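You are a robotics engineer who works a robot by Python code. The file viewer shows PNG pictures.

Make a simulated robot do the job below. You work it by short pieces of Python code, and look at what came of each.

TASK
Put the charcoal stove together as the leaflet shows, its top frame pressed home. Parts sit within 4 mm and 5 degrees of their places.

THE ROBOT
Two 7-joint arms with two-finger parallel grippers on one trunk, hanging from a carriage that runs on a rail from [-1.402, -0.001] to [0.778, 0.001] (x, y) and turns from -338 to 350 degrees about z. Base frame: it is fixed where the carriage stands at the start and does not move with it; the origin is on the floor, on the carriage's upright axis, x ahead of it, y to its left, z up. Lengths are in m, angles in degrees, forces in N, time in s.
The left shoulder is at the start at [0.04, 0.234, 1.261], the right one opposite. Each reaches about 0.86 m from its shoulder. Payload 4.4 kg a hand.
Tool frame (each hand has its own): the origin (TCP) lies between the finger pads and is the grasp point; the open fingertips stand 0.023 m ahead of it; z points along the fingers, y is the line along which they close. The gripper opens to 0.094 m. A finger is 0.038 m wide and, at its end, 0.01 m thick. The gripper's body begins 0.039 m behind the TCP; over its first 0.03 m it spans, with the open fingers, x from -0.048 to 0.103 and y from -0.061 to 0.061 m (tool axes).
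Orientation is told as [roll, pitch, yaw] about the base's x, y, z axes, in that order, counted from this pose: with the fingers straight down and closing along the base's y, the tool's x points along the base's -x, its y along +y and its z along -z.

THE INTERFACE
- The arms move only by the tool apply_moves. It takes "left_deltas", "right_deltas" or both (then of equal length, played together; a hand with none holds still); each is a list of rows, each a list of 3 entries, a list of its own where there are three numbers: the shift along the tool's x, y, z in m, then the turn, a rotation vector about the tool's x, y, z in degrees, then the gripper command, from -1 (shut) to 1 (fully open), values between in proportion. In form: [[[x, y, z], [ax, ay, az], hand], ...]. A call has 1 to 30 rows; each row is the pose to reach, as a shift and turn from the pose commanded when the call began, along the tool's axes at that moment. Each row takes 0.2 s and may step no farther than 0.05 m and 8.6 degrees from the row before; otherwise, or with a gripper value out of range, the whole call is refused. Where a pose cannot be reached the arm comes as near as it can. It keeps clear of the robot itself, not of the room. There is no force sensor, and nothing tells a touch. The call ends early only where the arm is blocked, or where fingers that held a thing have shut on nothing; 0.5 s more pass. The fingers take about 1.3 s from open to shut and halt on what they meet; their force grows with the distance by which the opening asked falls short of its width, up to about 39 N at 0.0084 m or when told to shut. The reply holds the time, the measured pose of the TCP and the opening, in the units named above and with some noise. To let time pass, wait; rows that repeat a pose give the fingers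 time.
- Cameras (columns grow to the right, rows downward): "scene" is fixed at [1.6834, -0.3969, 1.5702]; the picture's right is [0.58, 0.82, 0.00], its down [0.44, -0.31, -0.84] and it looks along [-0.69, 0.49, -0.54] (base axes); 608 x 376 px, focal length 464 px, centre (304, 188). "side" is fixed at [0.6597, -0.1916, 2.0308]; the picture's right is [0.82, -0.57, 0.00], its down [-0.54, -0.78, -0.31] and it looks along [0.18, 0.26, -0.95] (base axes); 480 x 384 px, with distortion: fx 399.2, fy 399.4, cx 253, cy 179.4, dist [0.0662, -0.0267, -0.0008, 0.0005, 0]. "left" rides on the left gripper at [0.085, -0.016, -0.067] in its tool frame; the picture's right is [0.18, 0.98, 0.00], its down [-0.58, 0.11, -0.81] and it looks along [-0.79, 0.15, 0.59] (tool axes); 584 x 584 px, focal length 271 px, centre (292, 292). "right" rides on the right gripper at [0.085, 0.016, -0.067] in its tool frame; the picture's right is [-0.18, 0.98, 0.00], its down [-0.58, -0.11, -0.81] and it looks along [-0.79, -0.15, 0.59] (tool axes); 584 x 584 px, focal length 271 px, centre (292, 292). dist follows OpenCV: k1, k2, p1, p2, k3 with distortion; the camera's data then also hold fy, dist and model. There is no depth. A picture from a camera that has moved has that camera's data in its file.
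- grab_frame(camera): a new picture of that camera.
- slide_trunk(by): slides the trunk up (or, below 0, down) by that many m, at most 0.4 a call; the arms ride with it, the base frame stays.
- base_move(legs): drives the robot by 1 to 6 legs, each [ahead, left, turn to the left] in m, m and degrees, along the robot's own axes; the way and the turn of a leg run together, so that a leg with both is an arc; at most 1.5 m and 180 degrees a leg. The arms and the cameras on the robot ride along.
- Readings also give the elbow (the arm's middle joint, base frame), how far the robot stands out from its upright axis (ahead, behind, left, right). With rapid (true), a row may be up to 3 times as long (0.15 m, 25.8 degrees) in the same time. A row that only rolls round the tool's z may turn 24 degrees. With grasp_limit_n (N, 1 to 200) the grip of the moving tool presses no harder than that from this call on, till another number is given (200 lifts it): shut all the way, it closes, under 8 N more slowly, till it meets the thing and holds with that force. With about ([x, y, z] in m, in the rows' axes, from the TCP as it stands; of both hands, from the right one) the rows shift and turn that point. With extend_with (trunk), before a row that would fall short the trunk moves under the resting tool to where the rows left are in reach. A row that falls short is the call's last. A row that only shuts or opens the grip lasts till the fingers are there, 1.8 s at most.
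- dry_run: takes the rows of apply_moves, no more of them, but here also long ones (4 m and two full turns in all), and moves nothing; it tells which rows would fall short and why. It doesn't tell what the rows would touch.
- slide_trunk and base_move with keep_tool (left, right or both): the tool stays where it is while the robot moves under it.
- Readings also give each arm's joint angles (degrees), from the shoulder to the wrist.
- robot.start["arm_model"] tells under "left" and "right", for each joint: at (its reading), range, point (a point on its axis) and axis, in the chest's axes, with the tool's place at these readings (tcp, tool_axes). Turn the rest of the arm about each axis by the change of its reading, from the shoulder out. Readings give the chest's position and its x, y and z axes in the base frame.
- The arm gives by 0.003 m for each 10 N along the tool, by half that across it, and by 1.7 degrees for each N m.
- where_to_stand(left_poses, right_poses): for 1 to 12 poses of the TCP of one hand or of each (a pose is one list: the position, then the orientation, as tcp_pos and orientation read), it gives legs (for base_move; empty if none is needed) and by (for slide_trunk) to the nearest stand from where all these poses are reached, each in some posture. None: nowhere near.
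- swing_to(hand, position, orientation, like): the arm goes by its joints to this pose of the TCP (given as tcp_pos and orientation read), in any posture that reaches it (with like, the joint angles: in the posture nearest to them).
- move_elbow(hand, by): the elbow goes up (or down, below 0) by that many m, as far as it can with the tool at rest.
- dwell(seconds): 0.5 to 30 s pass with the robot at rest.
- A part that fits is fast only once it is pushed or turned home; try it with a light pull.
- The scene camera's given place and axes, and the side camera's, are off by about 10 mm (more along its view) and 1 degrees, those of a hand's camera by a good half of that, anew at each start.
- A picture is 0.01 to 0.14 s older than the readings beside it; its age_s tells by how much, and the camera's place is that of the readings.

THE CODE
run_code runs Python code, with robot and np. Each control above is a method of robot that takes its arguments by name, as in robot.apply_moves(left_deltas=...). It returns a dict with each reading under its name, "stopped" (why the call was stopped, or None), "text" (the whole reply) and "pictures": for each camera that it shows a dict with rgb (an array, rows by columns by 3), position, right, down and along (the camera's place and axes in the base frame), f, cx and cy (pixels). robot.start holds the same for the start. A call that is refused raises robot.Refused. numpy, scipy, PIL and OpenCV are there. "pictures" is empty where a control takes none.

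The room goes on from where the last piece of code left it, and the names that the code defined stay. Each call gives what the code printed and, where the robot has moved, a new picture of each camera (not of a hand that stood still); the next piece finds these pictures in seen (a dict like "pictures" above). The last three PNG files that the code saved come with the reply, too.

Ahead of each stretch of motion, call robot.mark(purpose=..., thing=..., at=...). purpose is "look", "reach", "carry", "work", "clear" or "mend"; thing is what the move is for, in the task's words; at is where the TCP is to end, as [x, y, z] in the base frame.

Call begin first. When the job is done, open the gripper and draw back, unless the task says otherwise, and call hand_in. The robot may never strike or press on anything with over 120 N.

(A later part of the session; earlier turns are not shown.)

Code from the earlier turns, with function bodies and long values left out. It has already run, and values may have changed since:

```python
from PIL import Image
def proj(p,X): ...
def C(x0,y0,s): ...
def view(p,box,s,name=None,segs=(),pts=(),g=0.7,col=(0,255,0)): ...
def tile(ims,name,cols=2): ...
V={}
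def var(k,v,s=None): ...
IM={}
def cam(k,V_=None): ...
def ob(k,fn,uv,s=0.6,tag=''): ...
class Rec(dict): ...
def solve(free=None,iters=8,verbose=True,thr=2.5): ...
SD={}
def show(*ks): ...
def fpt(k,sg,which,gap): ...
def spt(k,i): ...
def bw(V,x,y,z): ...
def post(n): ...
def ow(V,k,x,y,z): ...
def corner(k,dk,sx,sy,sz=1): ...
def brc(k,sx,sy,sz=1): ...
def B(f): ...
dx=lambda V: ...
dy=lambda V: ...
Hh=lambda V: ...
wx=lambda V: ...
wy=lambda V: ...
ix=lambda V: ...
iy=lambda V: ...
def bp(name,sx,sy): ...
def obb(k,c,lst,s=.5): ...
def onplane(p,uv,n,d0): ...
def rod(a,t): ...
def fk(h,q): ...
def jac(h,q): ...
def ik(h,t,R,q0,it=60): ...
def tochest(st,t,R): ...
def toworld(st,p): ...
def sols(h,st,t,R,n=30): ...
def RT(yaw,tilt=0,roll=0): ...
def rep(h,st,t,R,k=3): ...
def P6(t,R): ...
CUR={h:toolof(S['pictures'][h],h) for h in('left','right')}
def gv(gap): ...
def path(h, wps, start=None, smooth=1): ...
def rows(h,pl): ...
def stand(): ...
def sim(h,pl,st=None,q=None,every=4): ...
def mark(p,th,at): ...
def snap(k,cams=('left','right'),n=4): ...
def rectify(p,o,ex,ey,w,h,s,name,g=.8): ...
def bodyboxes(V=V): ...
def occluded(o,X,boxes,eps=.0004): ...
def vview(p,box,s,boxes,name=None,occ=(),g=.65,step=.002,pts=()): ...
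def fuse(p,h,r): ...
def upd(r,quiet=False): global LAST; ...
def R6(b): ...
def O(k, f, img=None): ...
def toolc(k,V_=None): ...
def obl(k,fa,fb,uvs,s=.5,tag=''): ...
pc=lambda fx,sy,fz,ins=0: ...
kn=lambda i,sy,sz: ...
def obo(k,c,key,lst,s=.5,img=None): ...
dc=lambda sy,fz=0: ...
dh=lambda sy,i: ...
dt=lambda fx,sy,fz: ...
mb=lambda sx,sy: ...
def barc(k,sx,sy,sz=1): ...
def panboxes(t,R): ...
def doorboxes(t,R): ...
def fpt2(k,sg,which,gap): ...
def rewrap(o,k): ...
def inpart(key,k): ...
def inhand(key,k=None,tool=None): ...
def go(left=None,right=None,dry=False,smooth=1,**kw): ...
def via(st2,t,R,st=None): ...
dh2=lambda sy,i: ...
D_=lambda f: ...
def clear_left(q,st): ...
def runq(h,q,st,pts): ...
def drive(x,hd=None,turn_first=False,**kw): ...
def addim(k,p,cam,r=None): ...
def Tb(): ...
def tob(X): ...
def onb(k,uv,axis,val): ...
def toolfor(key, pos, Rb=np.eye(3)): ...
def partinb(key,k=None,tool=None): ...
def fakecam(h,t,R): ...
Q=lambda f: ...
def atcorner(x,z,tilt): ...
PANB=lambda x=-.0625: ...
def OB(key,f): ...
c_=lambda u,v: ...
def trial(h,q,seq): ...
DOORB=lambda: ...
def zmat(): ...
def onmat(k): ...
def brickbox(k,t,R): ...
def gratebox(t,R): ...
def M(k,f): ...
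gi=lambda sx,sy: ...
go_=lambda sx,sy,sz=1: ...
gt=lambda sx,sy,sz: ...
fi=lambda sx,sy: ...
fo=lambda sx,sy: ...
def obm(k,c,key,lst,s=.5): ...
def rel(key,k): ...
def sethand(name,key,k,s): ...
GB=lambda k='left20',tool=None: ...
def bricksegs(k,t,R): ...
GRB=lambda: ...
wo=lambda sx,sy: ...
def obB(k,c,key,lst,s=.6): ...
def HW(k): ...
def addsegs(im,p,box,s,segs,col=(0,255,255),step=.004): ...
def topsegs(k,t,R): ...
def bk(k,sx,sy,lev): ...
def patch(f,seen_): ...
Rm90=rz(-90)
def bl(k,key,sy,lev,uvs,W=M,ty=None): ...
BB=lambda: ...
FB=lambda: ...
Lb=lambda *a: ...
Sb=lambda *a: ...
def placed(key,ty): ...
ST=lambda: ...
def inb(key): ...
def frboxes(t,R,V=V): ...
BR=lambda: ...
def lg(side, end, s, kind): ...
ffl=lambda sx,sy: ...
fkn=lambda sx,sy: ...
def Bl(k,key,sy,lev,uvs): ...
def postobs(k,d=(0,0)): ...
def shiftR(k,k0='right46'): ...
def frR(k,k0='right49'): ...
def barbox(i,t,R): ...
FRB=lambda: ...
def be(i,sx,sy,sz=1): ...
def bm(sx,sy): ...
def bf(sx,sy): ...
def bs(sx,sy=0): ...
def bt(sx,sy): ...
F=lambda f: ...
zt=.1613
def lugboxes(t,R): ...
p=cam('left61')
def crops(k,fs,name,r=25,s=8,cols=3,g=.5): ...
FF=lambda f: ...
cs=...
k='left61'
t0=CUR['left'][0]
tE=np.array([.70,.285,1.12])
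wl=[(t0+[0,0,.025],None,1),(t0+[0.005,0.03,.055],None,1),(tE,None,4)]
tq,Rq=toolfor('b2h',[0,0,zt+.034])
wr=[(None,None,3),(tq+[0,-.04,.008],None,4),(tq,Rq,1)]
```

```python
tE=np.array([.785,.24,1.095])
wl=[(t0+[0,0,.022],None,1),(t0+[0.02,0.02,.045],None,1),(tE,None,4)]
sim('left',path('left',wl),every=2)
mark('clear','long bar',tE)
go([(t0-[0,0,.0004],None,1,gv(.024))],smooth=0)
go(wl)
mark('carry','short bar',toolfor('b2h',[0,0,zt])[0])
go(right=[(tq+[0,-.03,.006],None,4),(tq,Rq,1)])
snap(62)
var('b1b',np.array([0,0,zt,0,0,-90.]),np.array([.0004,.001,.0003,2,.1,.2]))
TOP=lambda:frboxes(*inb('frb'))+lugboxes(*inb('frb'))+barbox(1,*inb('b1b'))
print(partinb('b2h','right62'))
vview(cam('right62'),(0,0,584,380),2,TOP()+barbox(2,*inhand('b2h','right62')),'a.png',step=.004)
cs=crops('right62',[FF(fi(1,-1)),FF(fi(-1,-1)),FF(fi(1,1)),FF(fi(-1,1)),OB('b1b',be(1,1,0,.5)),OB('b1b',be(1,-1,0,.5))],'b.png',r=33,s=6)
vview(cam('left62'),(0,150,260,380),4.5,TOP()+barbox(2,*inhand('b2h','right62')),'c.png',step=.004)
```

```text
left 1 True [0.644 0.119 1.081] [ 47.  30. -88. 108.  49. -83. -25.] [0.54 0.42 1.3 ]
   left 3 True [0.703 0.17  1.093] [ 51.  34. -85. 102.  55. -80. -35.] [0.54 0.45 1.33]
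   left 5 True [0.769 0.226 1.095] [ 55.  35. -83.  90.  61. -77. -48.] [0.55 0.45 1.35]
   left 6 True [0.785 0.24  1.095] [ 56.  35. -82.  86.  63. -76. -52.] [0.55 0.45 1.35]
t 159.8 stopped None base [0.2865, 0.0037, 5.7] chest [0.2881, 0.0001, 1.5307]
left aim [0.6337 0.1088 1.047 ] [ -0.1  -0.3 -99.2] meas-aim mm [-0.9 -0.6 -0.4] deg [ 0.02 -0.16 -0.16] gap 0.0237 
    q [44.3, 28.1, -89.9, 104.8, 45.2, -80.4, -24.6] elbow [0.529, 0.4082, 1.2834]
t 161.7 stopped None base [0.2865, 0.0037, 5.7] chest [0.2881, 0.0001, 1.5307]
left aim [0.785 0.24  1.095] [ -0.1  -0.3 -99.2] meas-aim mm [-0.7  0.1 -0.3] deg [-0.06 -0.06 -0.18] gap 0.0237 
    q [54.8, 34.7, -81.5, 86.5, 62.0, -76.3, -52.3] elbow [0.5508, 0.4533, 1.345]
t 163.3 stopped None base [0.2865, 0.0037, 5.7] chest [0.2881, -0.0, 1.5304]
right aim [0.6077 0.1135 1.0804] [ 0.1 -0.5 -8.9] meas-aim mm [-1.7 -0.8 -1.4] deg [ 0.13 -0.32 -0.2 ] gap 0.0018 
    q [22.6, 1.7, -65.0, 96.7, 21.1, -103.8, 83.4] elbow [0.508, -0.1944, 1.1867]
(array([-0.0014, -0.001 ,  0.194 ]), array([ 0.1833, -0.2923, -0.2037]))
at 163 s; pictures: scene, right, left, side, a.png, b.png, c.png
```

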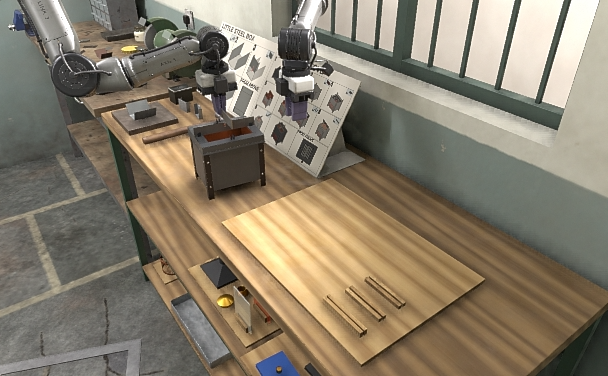

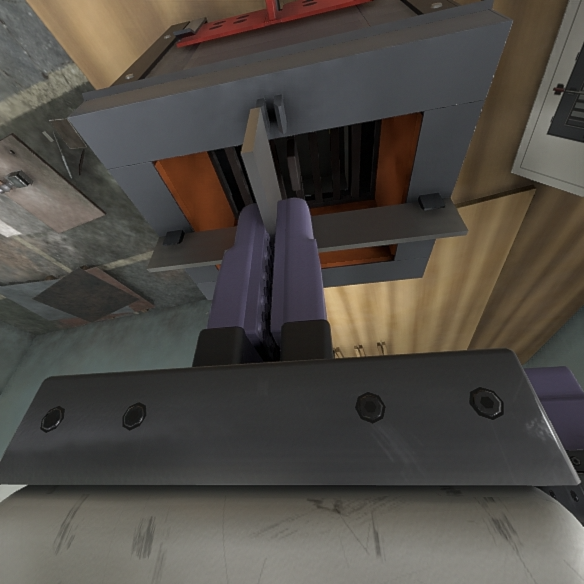

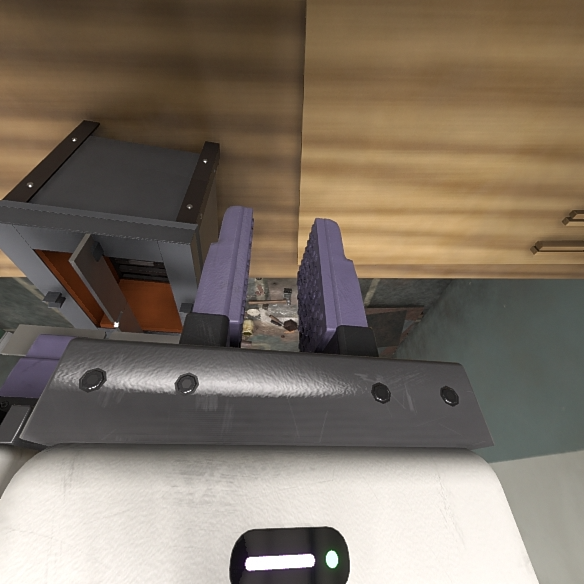

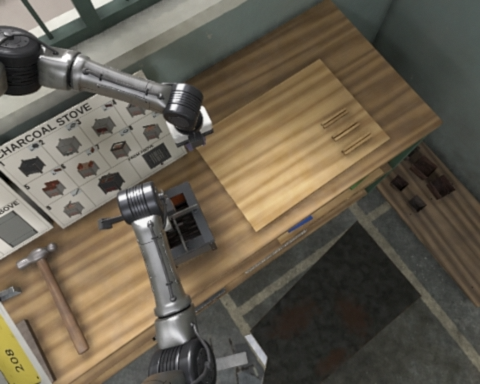

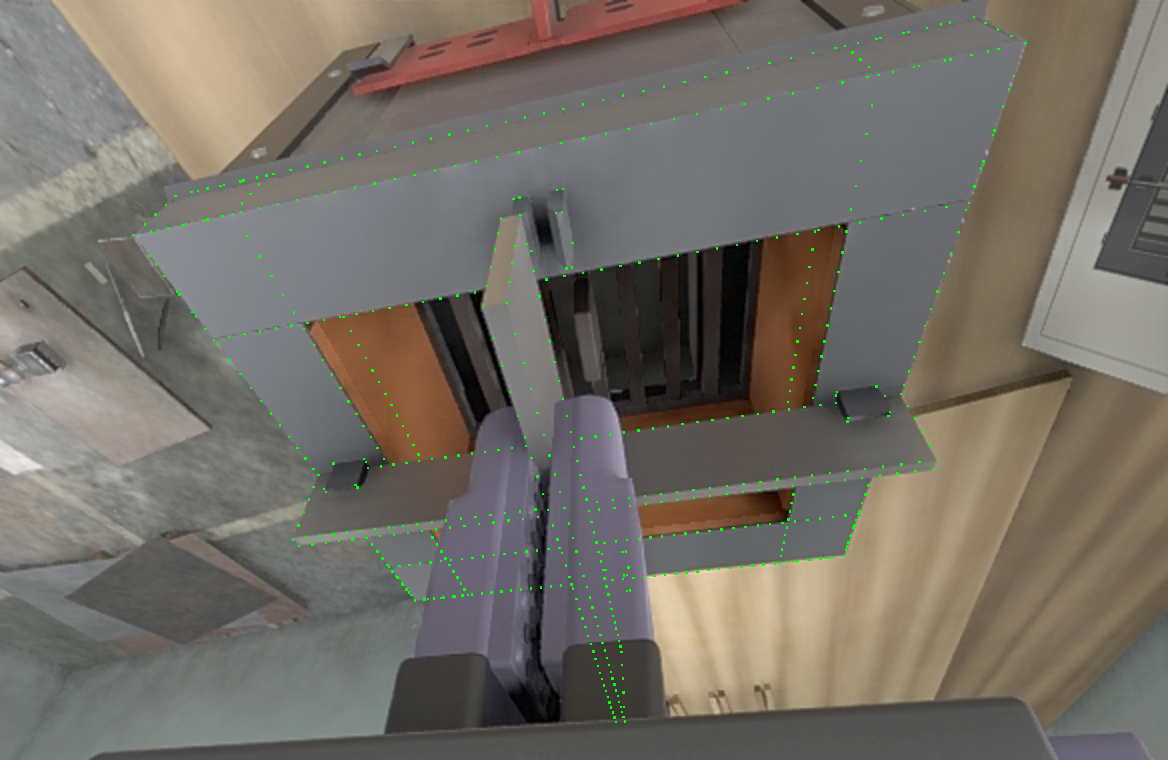

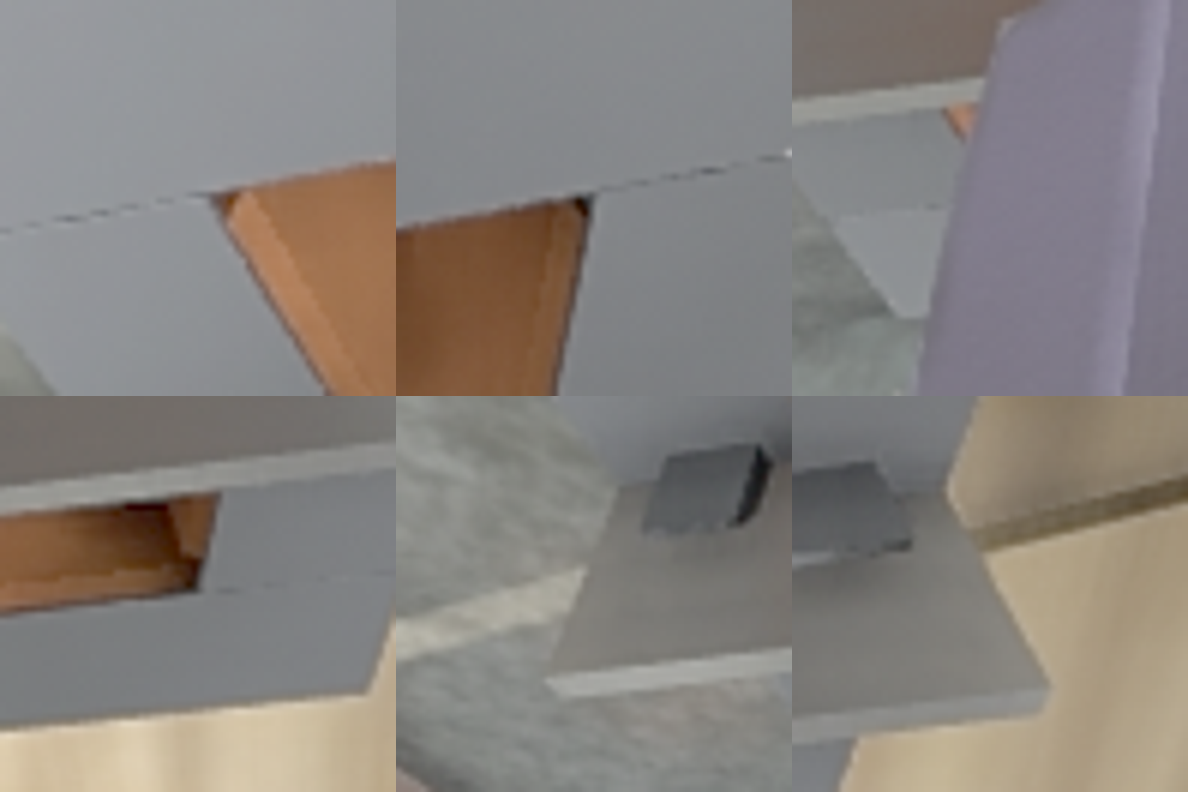

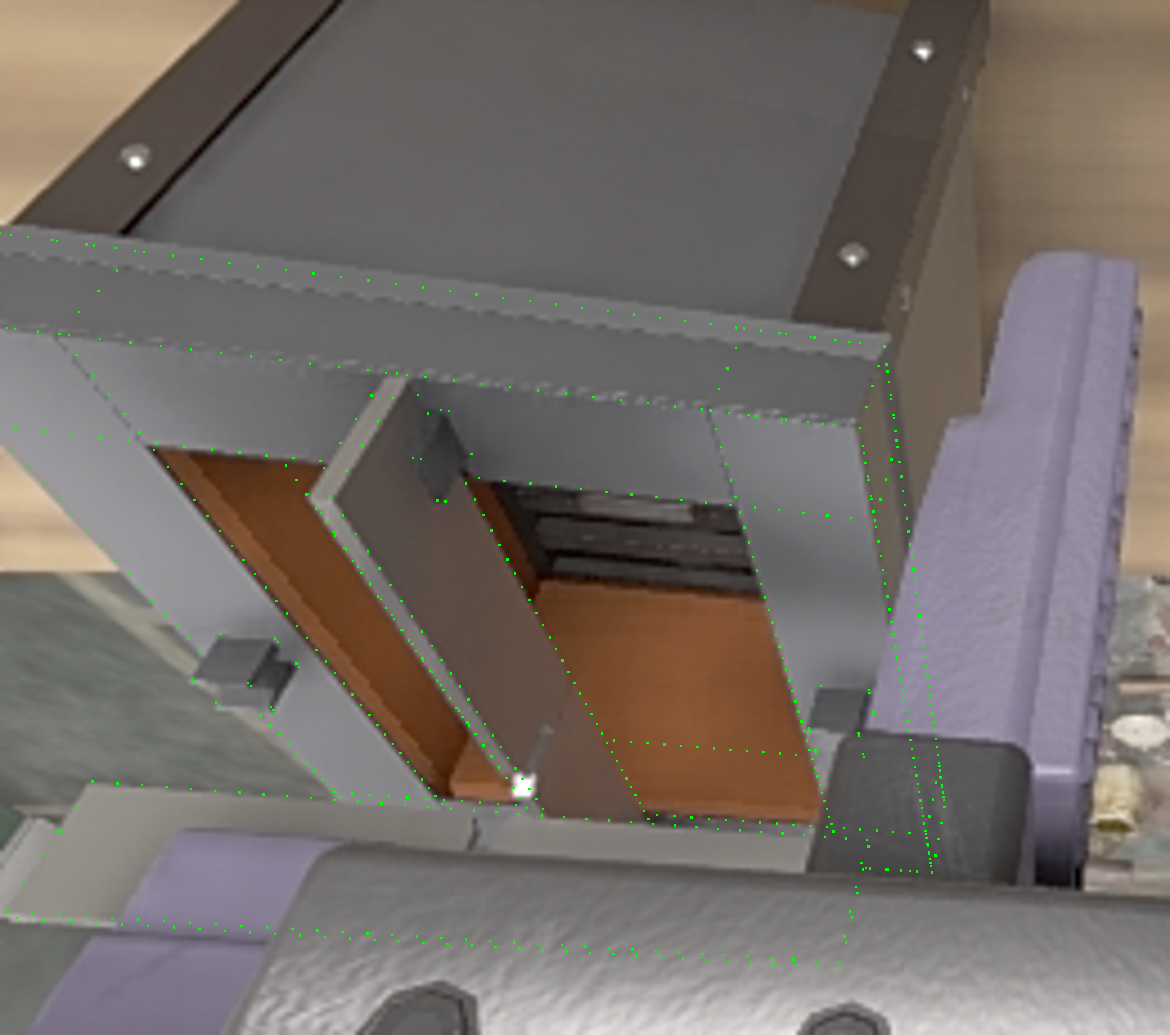

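```python
k='right62'
obB(k,cs[0],'frb',[(fi(1,-1),(206,193))]); obB(k,cs[1],'frb',[(fi(-1,-1),(597,193))]); obB(k,cs[2],'frb',[(fo(1,1),(897,318))])
obB(k,cs[3],'frb',[(fi(-1,1),(200,592)),(fo(-1,1),(367,692))])
obB(k,C(0,0,2),'frb',[(fo(1,-1),(136,235)),(fo(-1,-1),(1025,40))])
obB(k,cs[4],'b1b',[(be(1,1,-1),(545,680)),(be(1,1,1),(566,699)),(be(1,1,-1,0),(617,487))])
obB(k,cs[5],'b1b',[(be(1,-1,-1),(1050,682)),(be(1,-1,1),(1040,714)),(be(1,-1,-1,0),(946,490))])
k='left62'; c=C(0,150,4.5)
obB(k,c,'frb',[(fi(-1,-1),(145,446)),(fi(-1,1),(737,507)),(fo(-1,1),(857,424))])
obb(k,c,[('ry1',-1,1,(135,156)),('ry1',1,1,(852,255)),('ry0',1,1,(923,49))])
obB(k,c,'b1b',[(be(1,-1,-1),(309,499)),(be(1,-1,1),(331,501)),(be(1,-1,-1,0),(391,375)),(be(1,-1,1,0),(409,378))])
F=lambda f:O('b2h',f,'right62')
ob(k,F(be(2,-1,1,0)),c(91,783),.6,'b2c'); obl(k,F(be(2,-1,1,0)),F(be(2,1,1,0)),[c(300,798),c(440,806),c(600,819),c(810,834)],.6,'b2l')
solve(free=['i_right62','i_left62','b1b','b2h','frb'],thr=2.5)
for n in['i_right62','i_left62','b1b','b2h','frb']: print(n,V[n],SD[n])
print(partinb('b2h','right62'))
```

```text
rms 0.61 107
i_right62 [-0.0002  0.0004 -0.0002  0.0188 -0.0371  0.0208] [0.0003 0.0003 0.0002 0.0848 0.0796 0.0685]
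i_left62 [ 0.0004  0.     -0.0002 -0.0086  0.0294  0.0387] [0.0004 0.0004 0.0005 0.0856 0.0839 0.0784]
b1b [  0.0003  -0.0003   0.1614   0.0315   0.0355 -90.1358] [0.0002 0.0002 0.0002 0.5165 0.0831 0.117 ]
b2h [ 0.0263 -0.0004 -0.0356 -0.0717  0.7689 -0.1561] [0.0002 0.0003 0.0004 0.2032 0.198  0.2613]
frb [ -0.      -0.       0.1407   0.0298   0.0209 -89.9389] [0.0001 0.0001 0.0001 0.0745 0.0739 0.0448]
(array([-0.0012, -0.0013,  0.1937]), array([ 0.2363, -0.0464, -0.2053]))
at 163 s; pictures: none, as the robot has not moved
```

```python
CUR['right']=toolc('right62')
xy=[.0002,-.0001]
go(right=[(*toolfor('b2h',xy+[zt+.029]),1),(*toolfor('b2h',xy+[zt+.013]),3),(*toolfor('b2h',xy+[zt+.0002]),3)],smooth=0)
snap(63)
print(partinb('b2h','right63'))
V['i_left63']=V['i_left62'].copy()
vview(cam('right63'),(0,0,584,380),2,TOP()+barbox(2,*inhand('b2h','right63')),'a.png',step=.004)
view(cam('left63'),(0,150,260,380),4.5,'c.png',g=.55)
```

```text
t 165.1 stopped None base [0.2865, 0.0037, 5.7] chest [0.2881, 0.0001, 1.5304]
right aim [0.6077 0.1135 1.0472] [ 0.1 -0.8 -8.9] meas-aim mm [ 0.2  0.3 -0.4] deg [-0.25  0.24  0.23] gap 0.0018 
    q [21.9, 1.5, -65.6, 91.3, 20.2, -98.9, 81.5] elbow [0.4994, -0.1949, 1.1863]
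(array([0.0002, 0.0001, 0.161 ]), array([-0.2804,  0.1944,  0.227 ]))
at 165 s; pictures: scene, right, side, a.png, c.png
```

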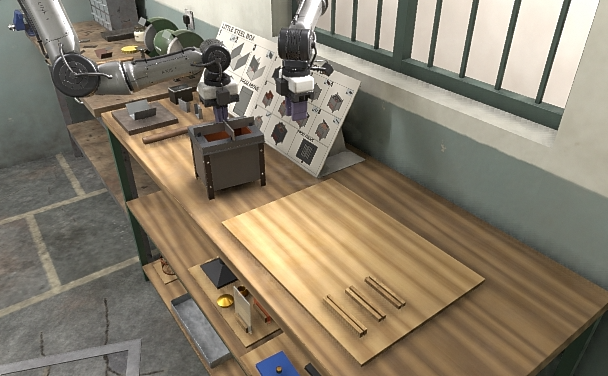

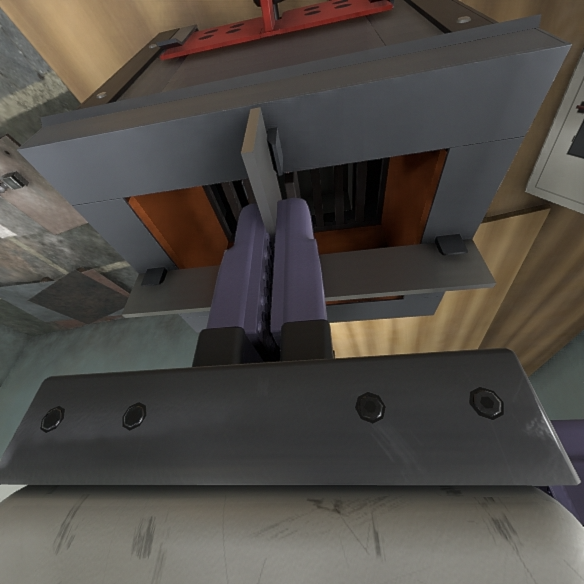

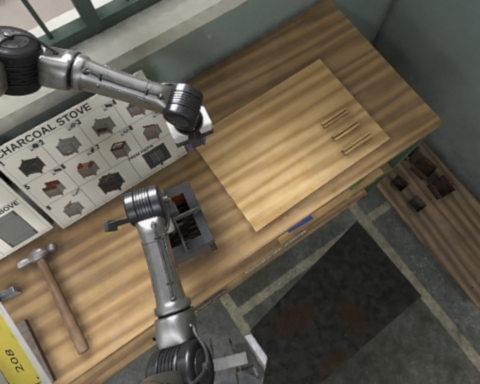

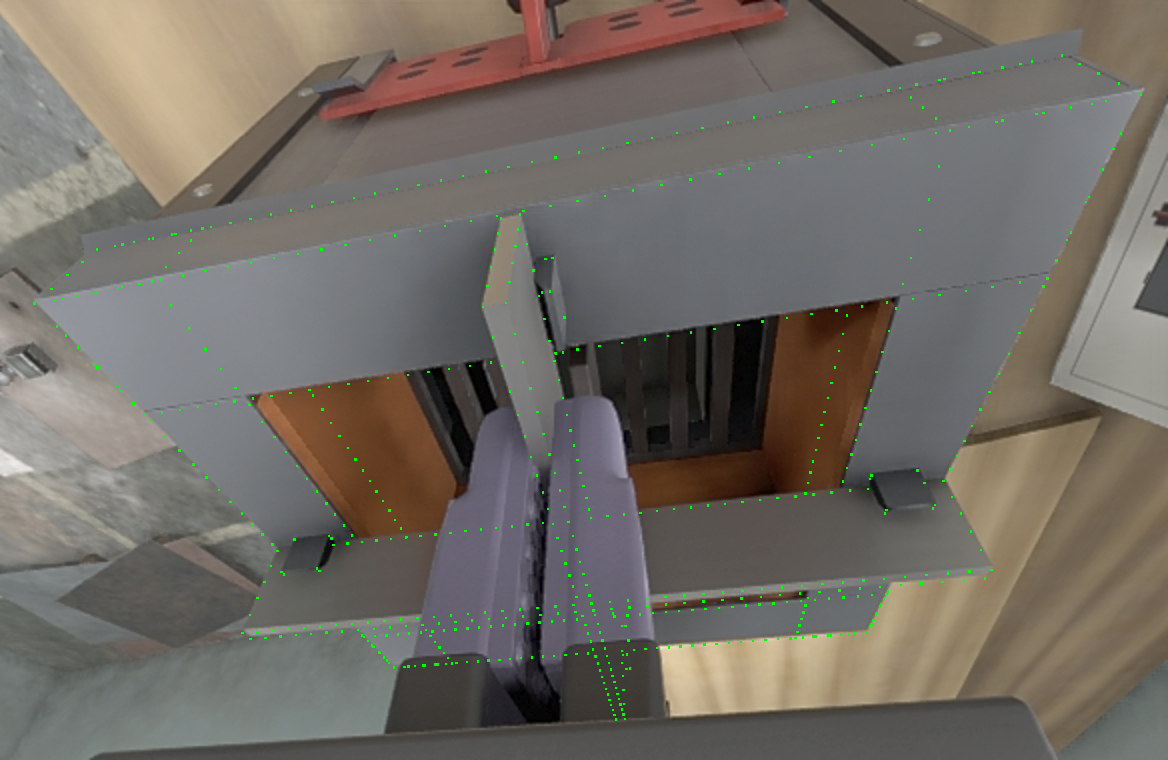

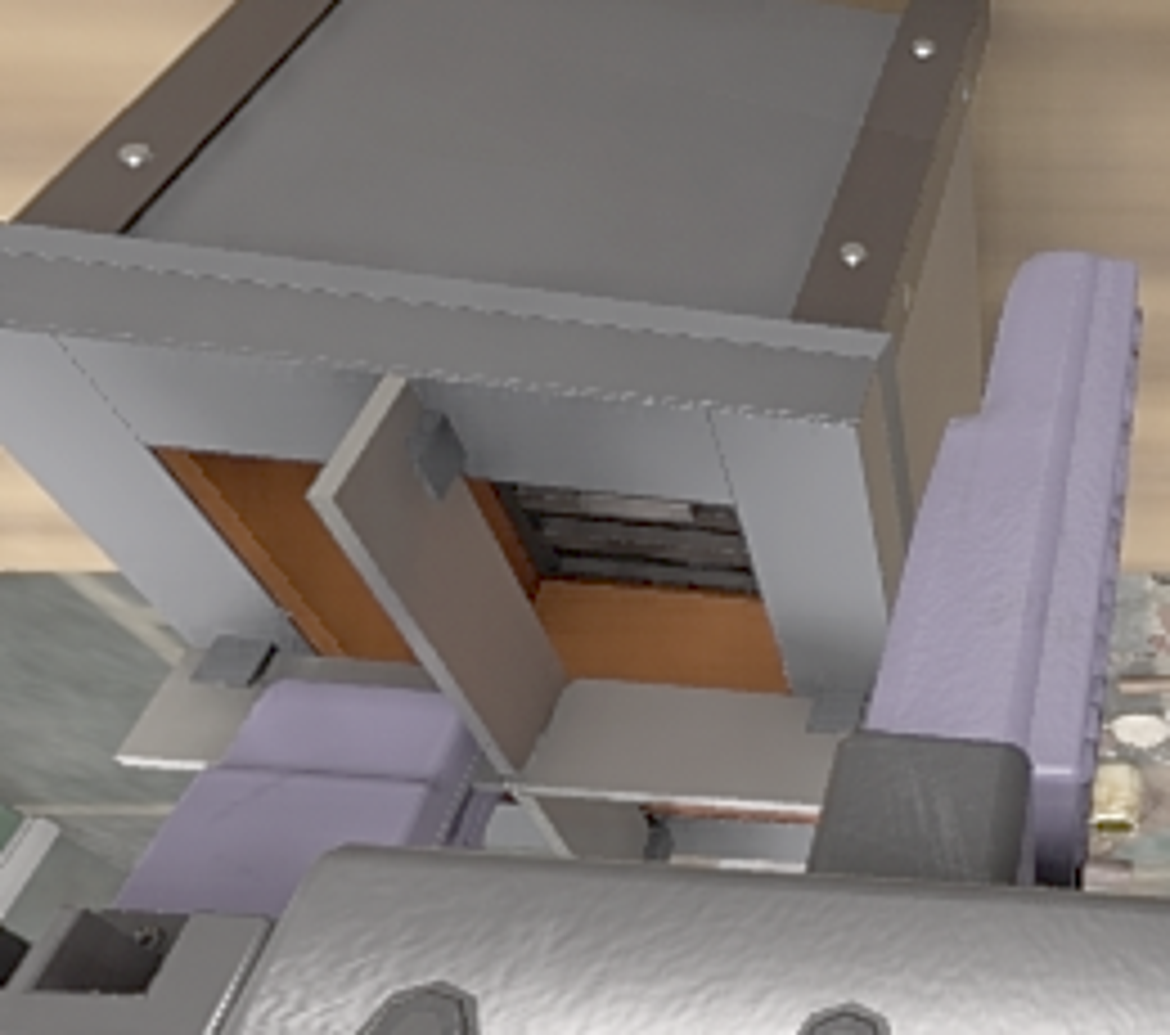

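```python
t0=CUR['right'][0]; tF=np.array([.495,-.045,1.12])
wr=[(t0+[0,0,.022],None,1),(t0+[-.015,-.02,.045],None,1),(tF,None,4)]
sim('right',path('right',wr),every=2)
mark('clear','short bar',tF)
go(right=[(None,None,1,gv(.03))],smooth=0)
go(right=wr)
snap(64,('right','left','scene','side'),6)
view(cam('right64'),(340,60,584,360),4,'a.png',g=.55)
view(cam('left64'),(0,100,260,380),4,'b.png',g=.55)
tile([view(cam('scene64'),(175,100,280,205),6),view(cam('side64'),(125,170,230,275),6)],'c.png')
```

```text
right 1 True [0.6   0.104 1.081] [  22.    3.  -65.   99.   21. -105.   83.] [ 0.5  -0.2   1.19]
   right 3 True [0.556 0.042 1.103] [  17.   11.  -65.  115.   21. -110.   86.] [ 0.47 -0.26  1.18]
   right 5 True [ 0.507 -0.028  1.117] [  11.   22.  -66.  129.   19. -112.   89.] [ 0.44 -0.33  1.18]
   right 6 True [ 0.495 -0.045  1.12 ] [   9.   24.  -66.  133.   19. -112.   89.] [ 0.43 -0.35  1.18]
t 166.0 stopped None base [0.2865, 0.0037, 5.7] chest [0.2881, 0.0001, 1.5304]
right aim [0.6077 0.1135 1.0472] [ 0.1 -0.8 -8.9] meas-aim mm [ 0.1  0.4 -0.4] deg [-0.24  0.23  0.23] gap 0.0299 
    q [21.9, 1.5, -65.6, 91.3, 20.2, -98.9, 81.5] elbow [0.4994, -0.1949, 1.1863]
t 167.9 stopped None base [0.2865, 0.0037, 5.7] chest [0.2882, 0.0002, 1.5309]
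right aim [ 0.495 -0.045  1.12 ] [ 0.1 -0.8 -8.9] meas-aim mm [2.7 0.5 0.7] deg [-0.19  0.17  0.32] gap 0.0299 
    q [9.7, 24.7, -66.2, 132.7, 19.7, -112.5, 89.4] elbow [0.4377, -0.3481, 1.1866]
at 168 s; pictures: scene, right, side, a.png, b.png, c.png
```

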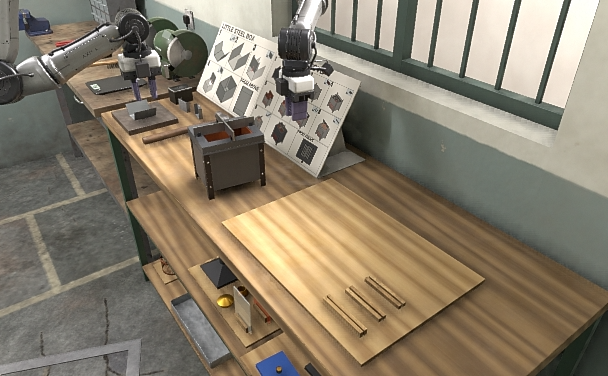

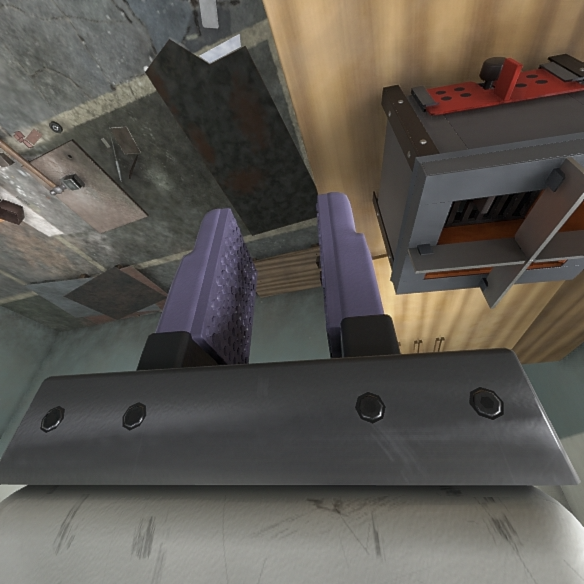

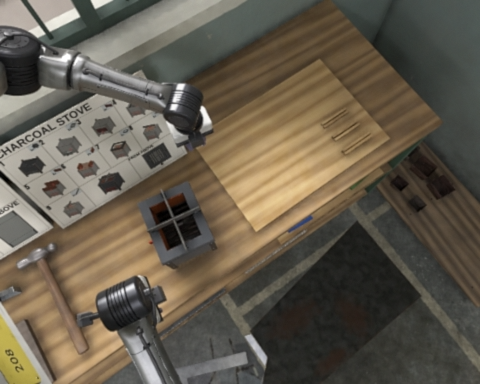

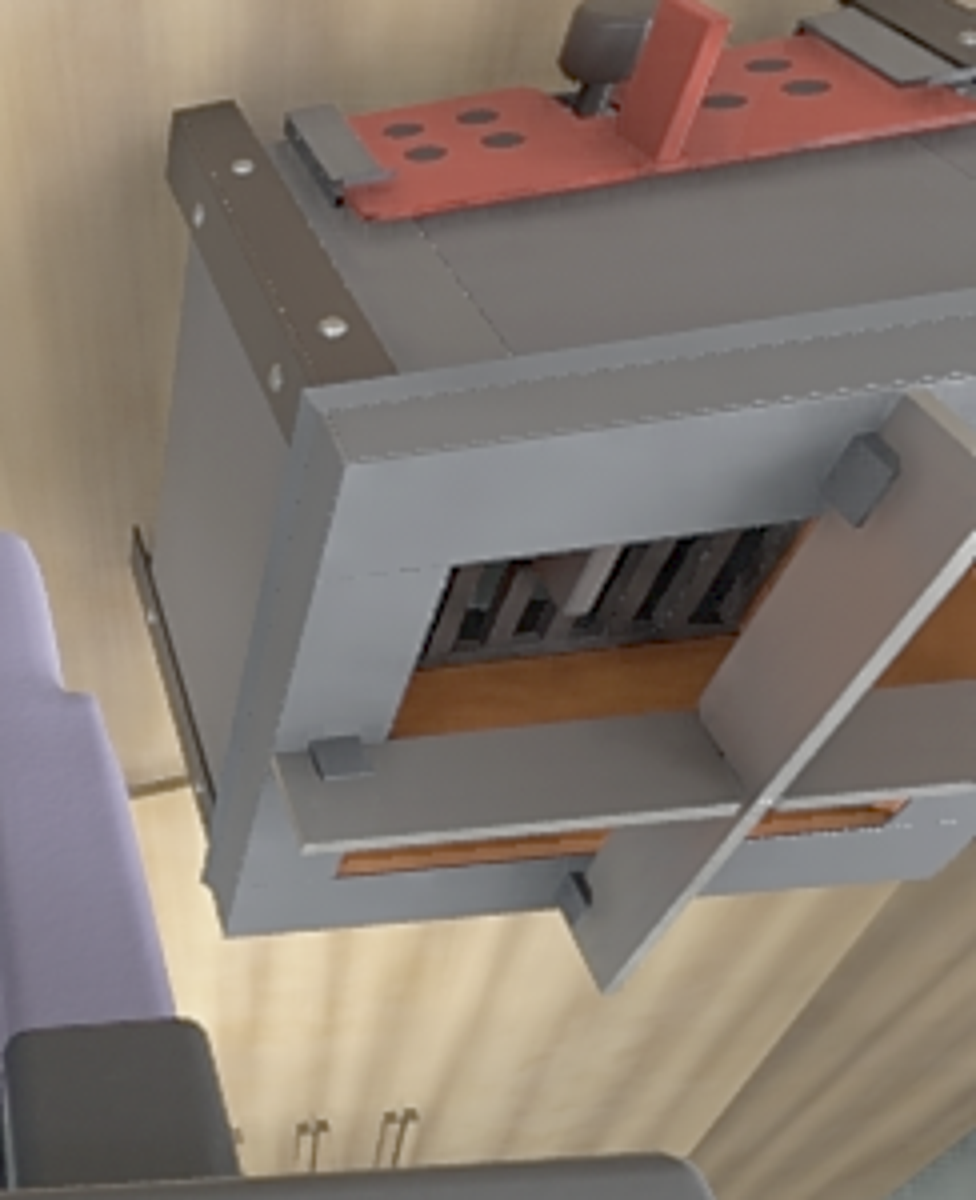

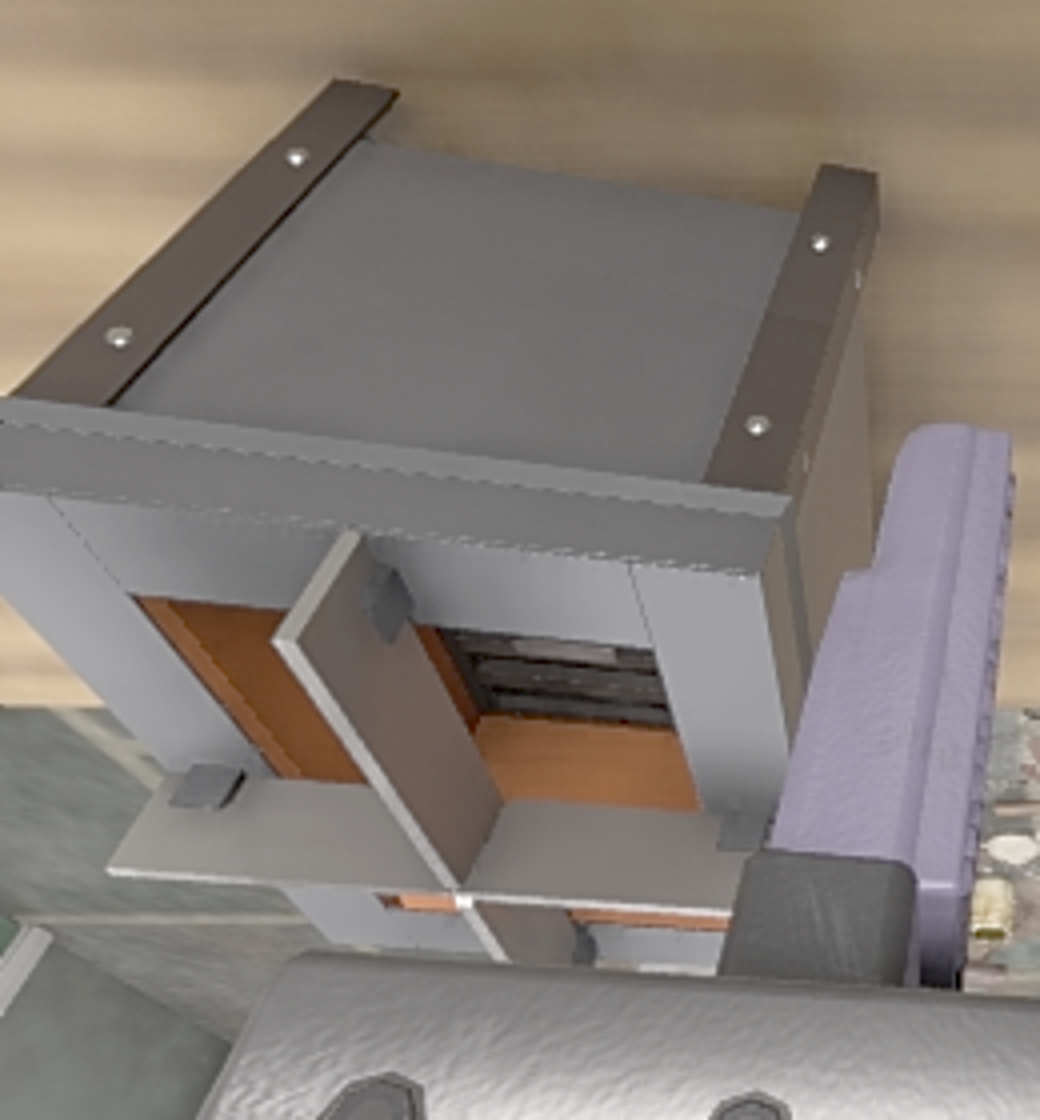

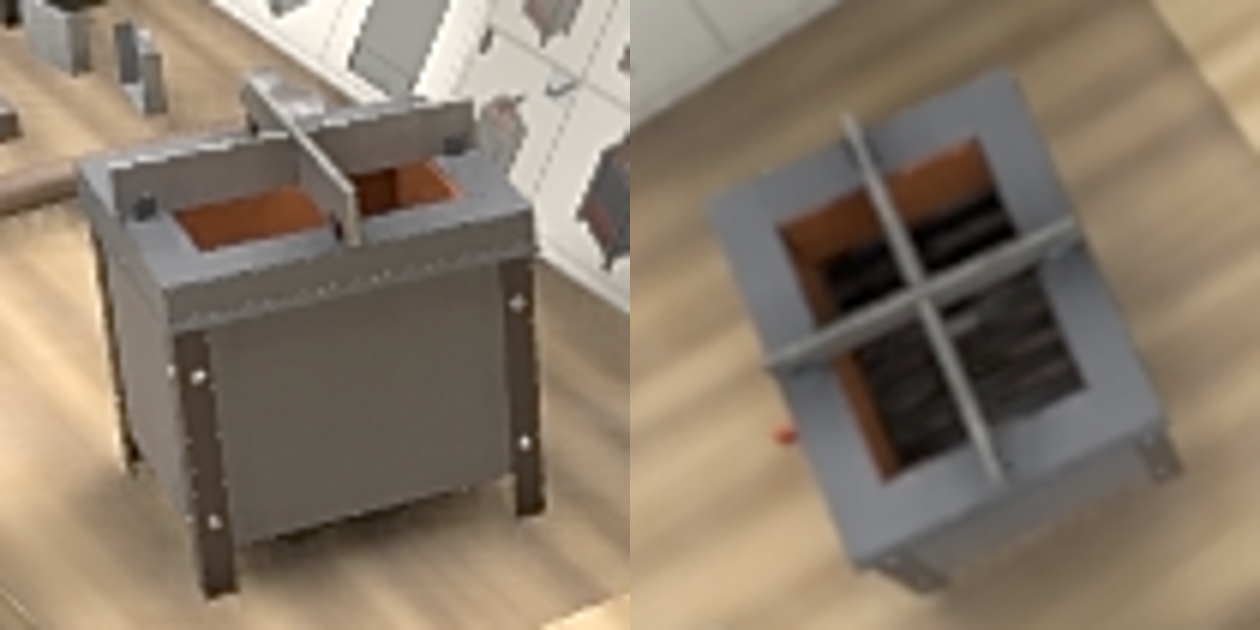

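```python
var('b2b',np.array([0,0,zt,0,0,0.]),np.array([.003,.003,.003,3,2,2])); var('b1c',np.array([0,0,zt,0,0,-90.]),np.array([.003,.003,.003,3,2,2])); var('frc',np.array([0,0,.1408,0,0,-90.]),np.array([.003,.003,.003,2,2,2]))
k='right64'; c=C(340,60,4)
obb(k,c,[('rx0',-1,-1,(242,167)),('rx1',-1,-1,(332,326)),('ry0',-1,-1,(198,215)),('ry1',-1,-1,(276,377)),('pb',-1,-1,(176,108)),('pby',-1,-1,(234,99))])
obB(k,c,'frc',[(fo(1,-1),(346,463)),(fi(1,-1),(449,565)),(fo(1,1),(226,937)),(fi(1,1),(334,879)),(fo(-1,1),(930,879))])
obB(k,c,'b1c',[(be(1,1,-1,0),(275,753)),(be(1,1,1),(302,853))]); obB(k,c,'b2b',[(be(2,-1,-1,0),(905,392)),(be(2,1,-1),(602,993)),(be(2,1,-1,0),(559,908))])
k='left64'; c=C(0,100,4)
obb(k,c,[('ry0',-1,1,(297,156)),('ry1',-1,1,(119,337)),('ry0',1,1,(820,243)),('ry1',1,1,(757,426)),('pb',-1,1,(335,79)),('pb',1,1,(877,174))])
obB(k,c,'frc',[(fi(-1,-1),(128,595)),(fi(-1,1),(655,649)),(fo(-1,1),(761,576))])
obB(k,c,'b1c',[(be(1,-1,-1),(274,642)),(be(1,-1,1),(294,644)),(be(1,-1,-1,0),(347,532)),(be(1,-1,1,0),(363,535))]); obB(k,c,'b2b',[(be(2,-1,1),(104,868)),(be(2,-1,1,0),(168,772))])
solve(free=['i_right64','i_left64','b1c','b2b','frc'],thr=3)
for n in['frc','b1c','b2b']: print(n,V[n],SD[n])
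s0=robot.start['pictures']
a=np.asarray(s0['scene']['rgb']); b=IM['scene64']['rgb']
tile([Image.fromarray(x).resize((1094,677),Image.BICUBIC) for x in(a,b)],'a.png',cols=1)
tile([Image.fromarray(np.asarray(x)).resize((720,576),Image.BICUBIC) for x in(s0['side']['rgb'],IM['side64']['rgb'])],'b.png',cols=2)
```

```text
rms 0.46 62
frc [  0.0003   0.0004   0.1407  -0.1631   0.2771 -89.8953] [0.0004 0.0004 0.0004 0.2823 0.2967 0.1386]
b1c [  0.0009   0.0008   0.1618   0.7141   0.4429 -90.4704] [0.0011 0.0008 0.0006 0.7798 0.6241 0.4463]
b2b [ 0.0004  0.0003  0.1612 -0.8578  0.5664  0.6727] [0.0004 0.0005 0.0004 1.1988 0.3067 0.254 ]
at 168 s; pictures: a.png, b.png
```

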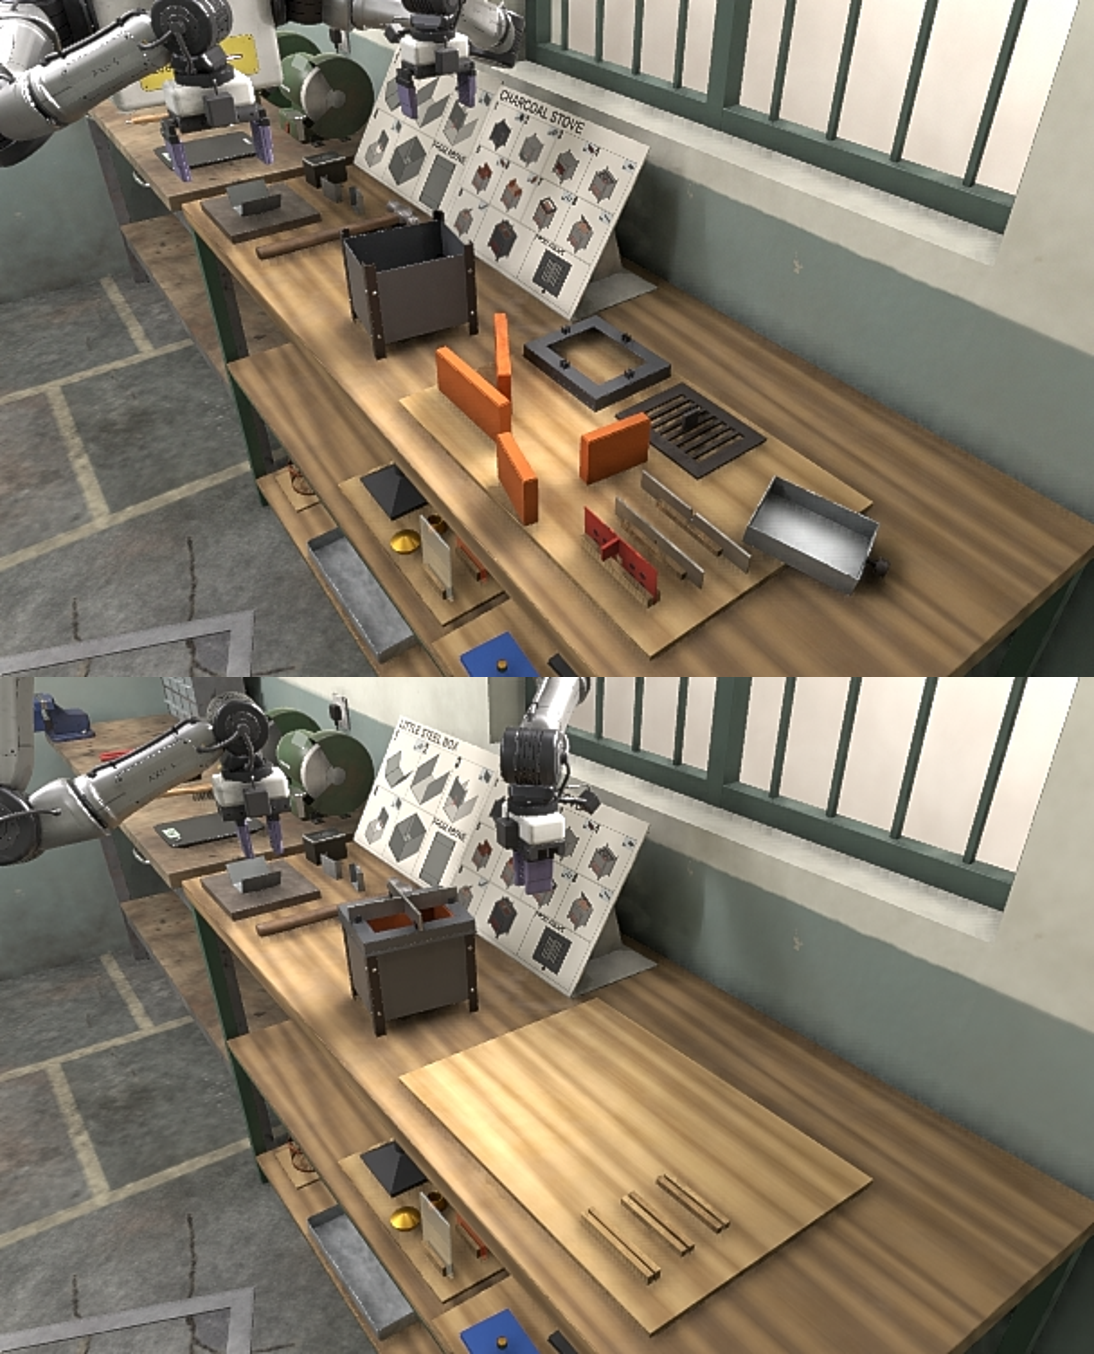

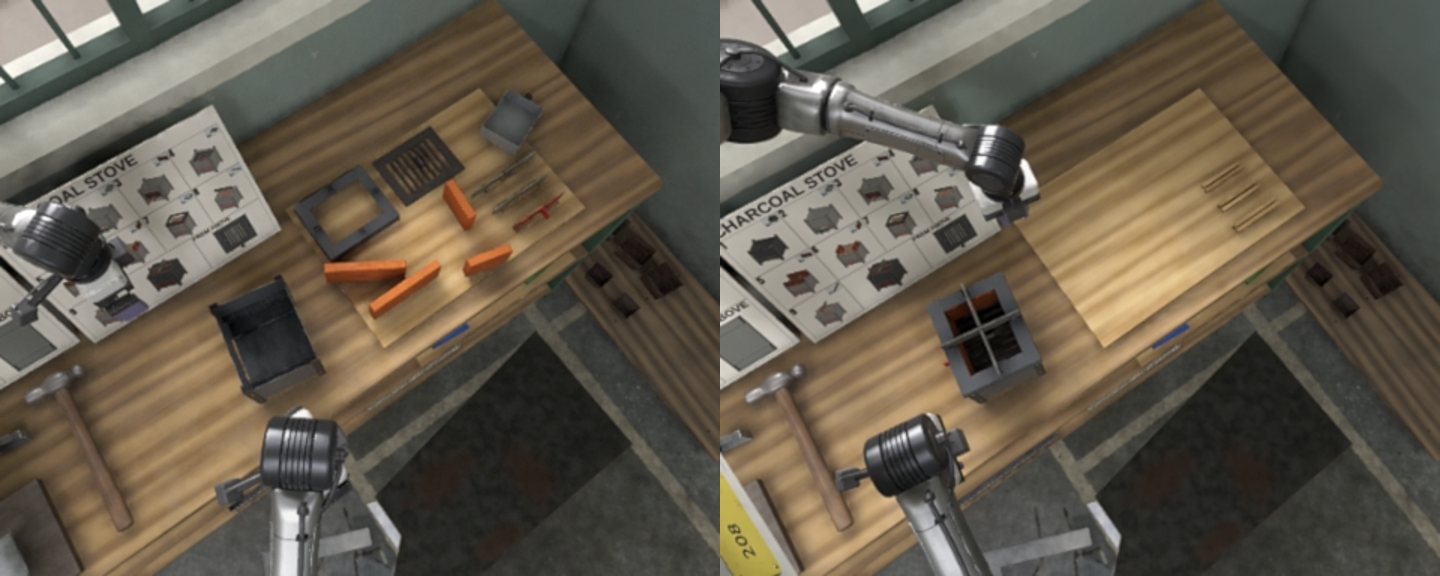

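Request:
hand_in()

```text
Handed in.
```

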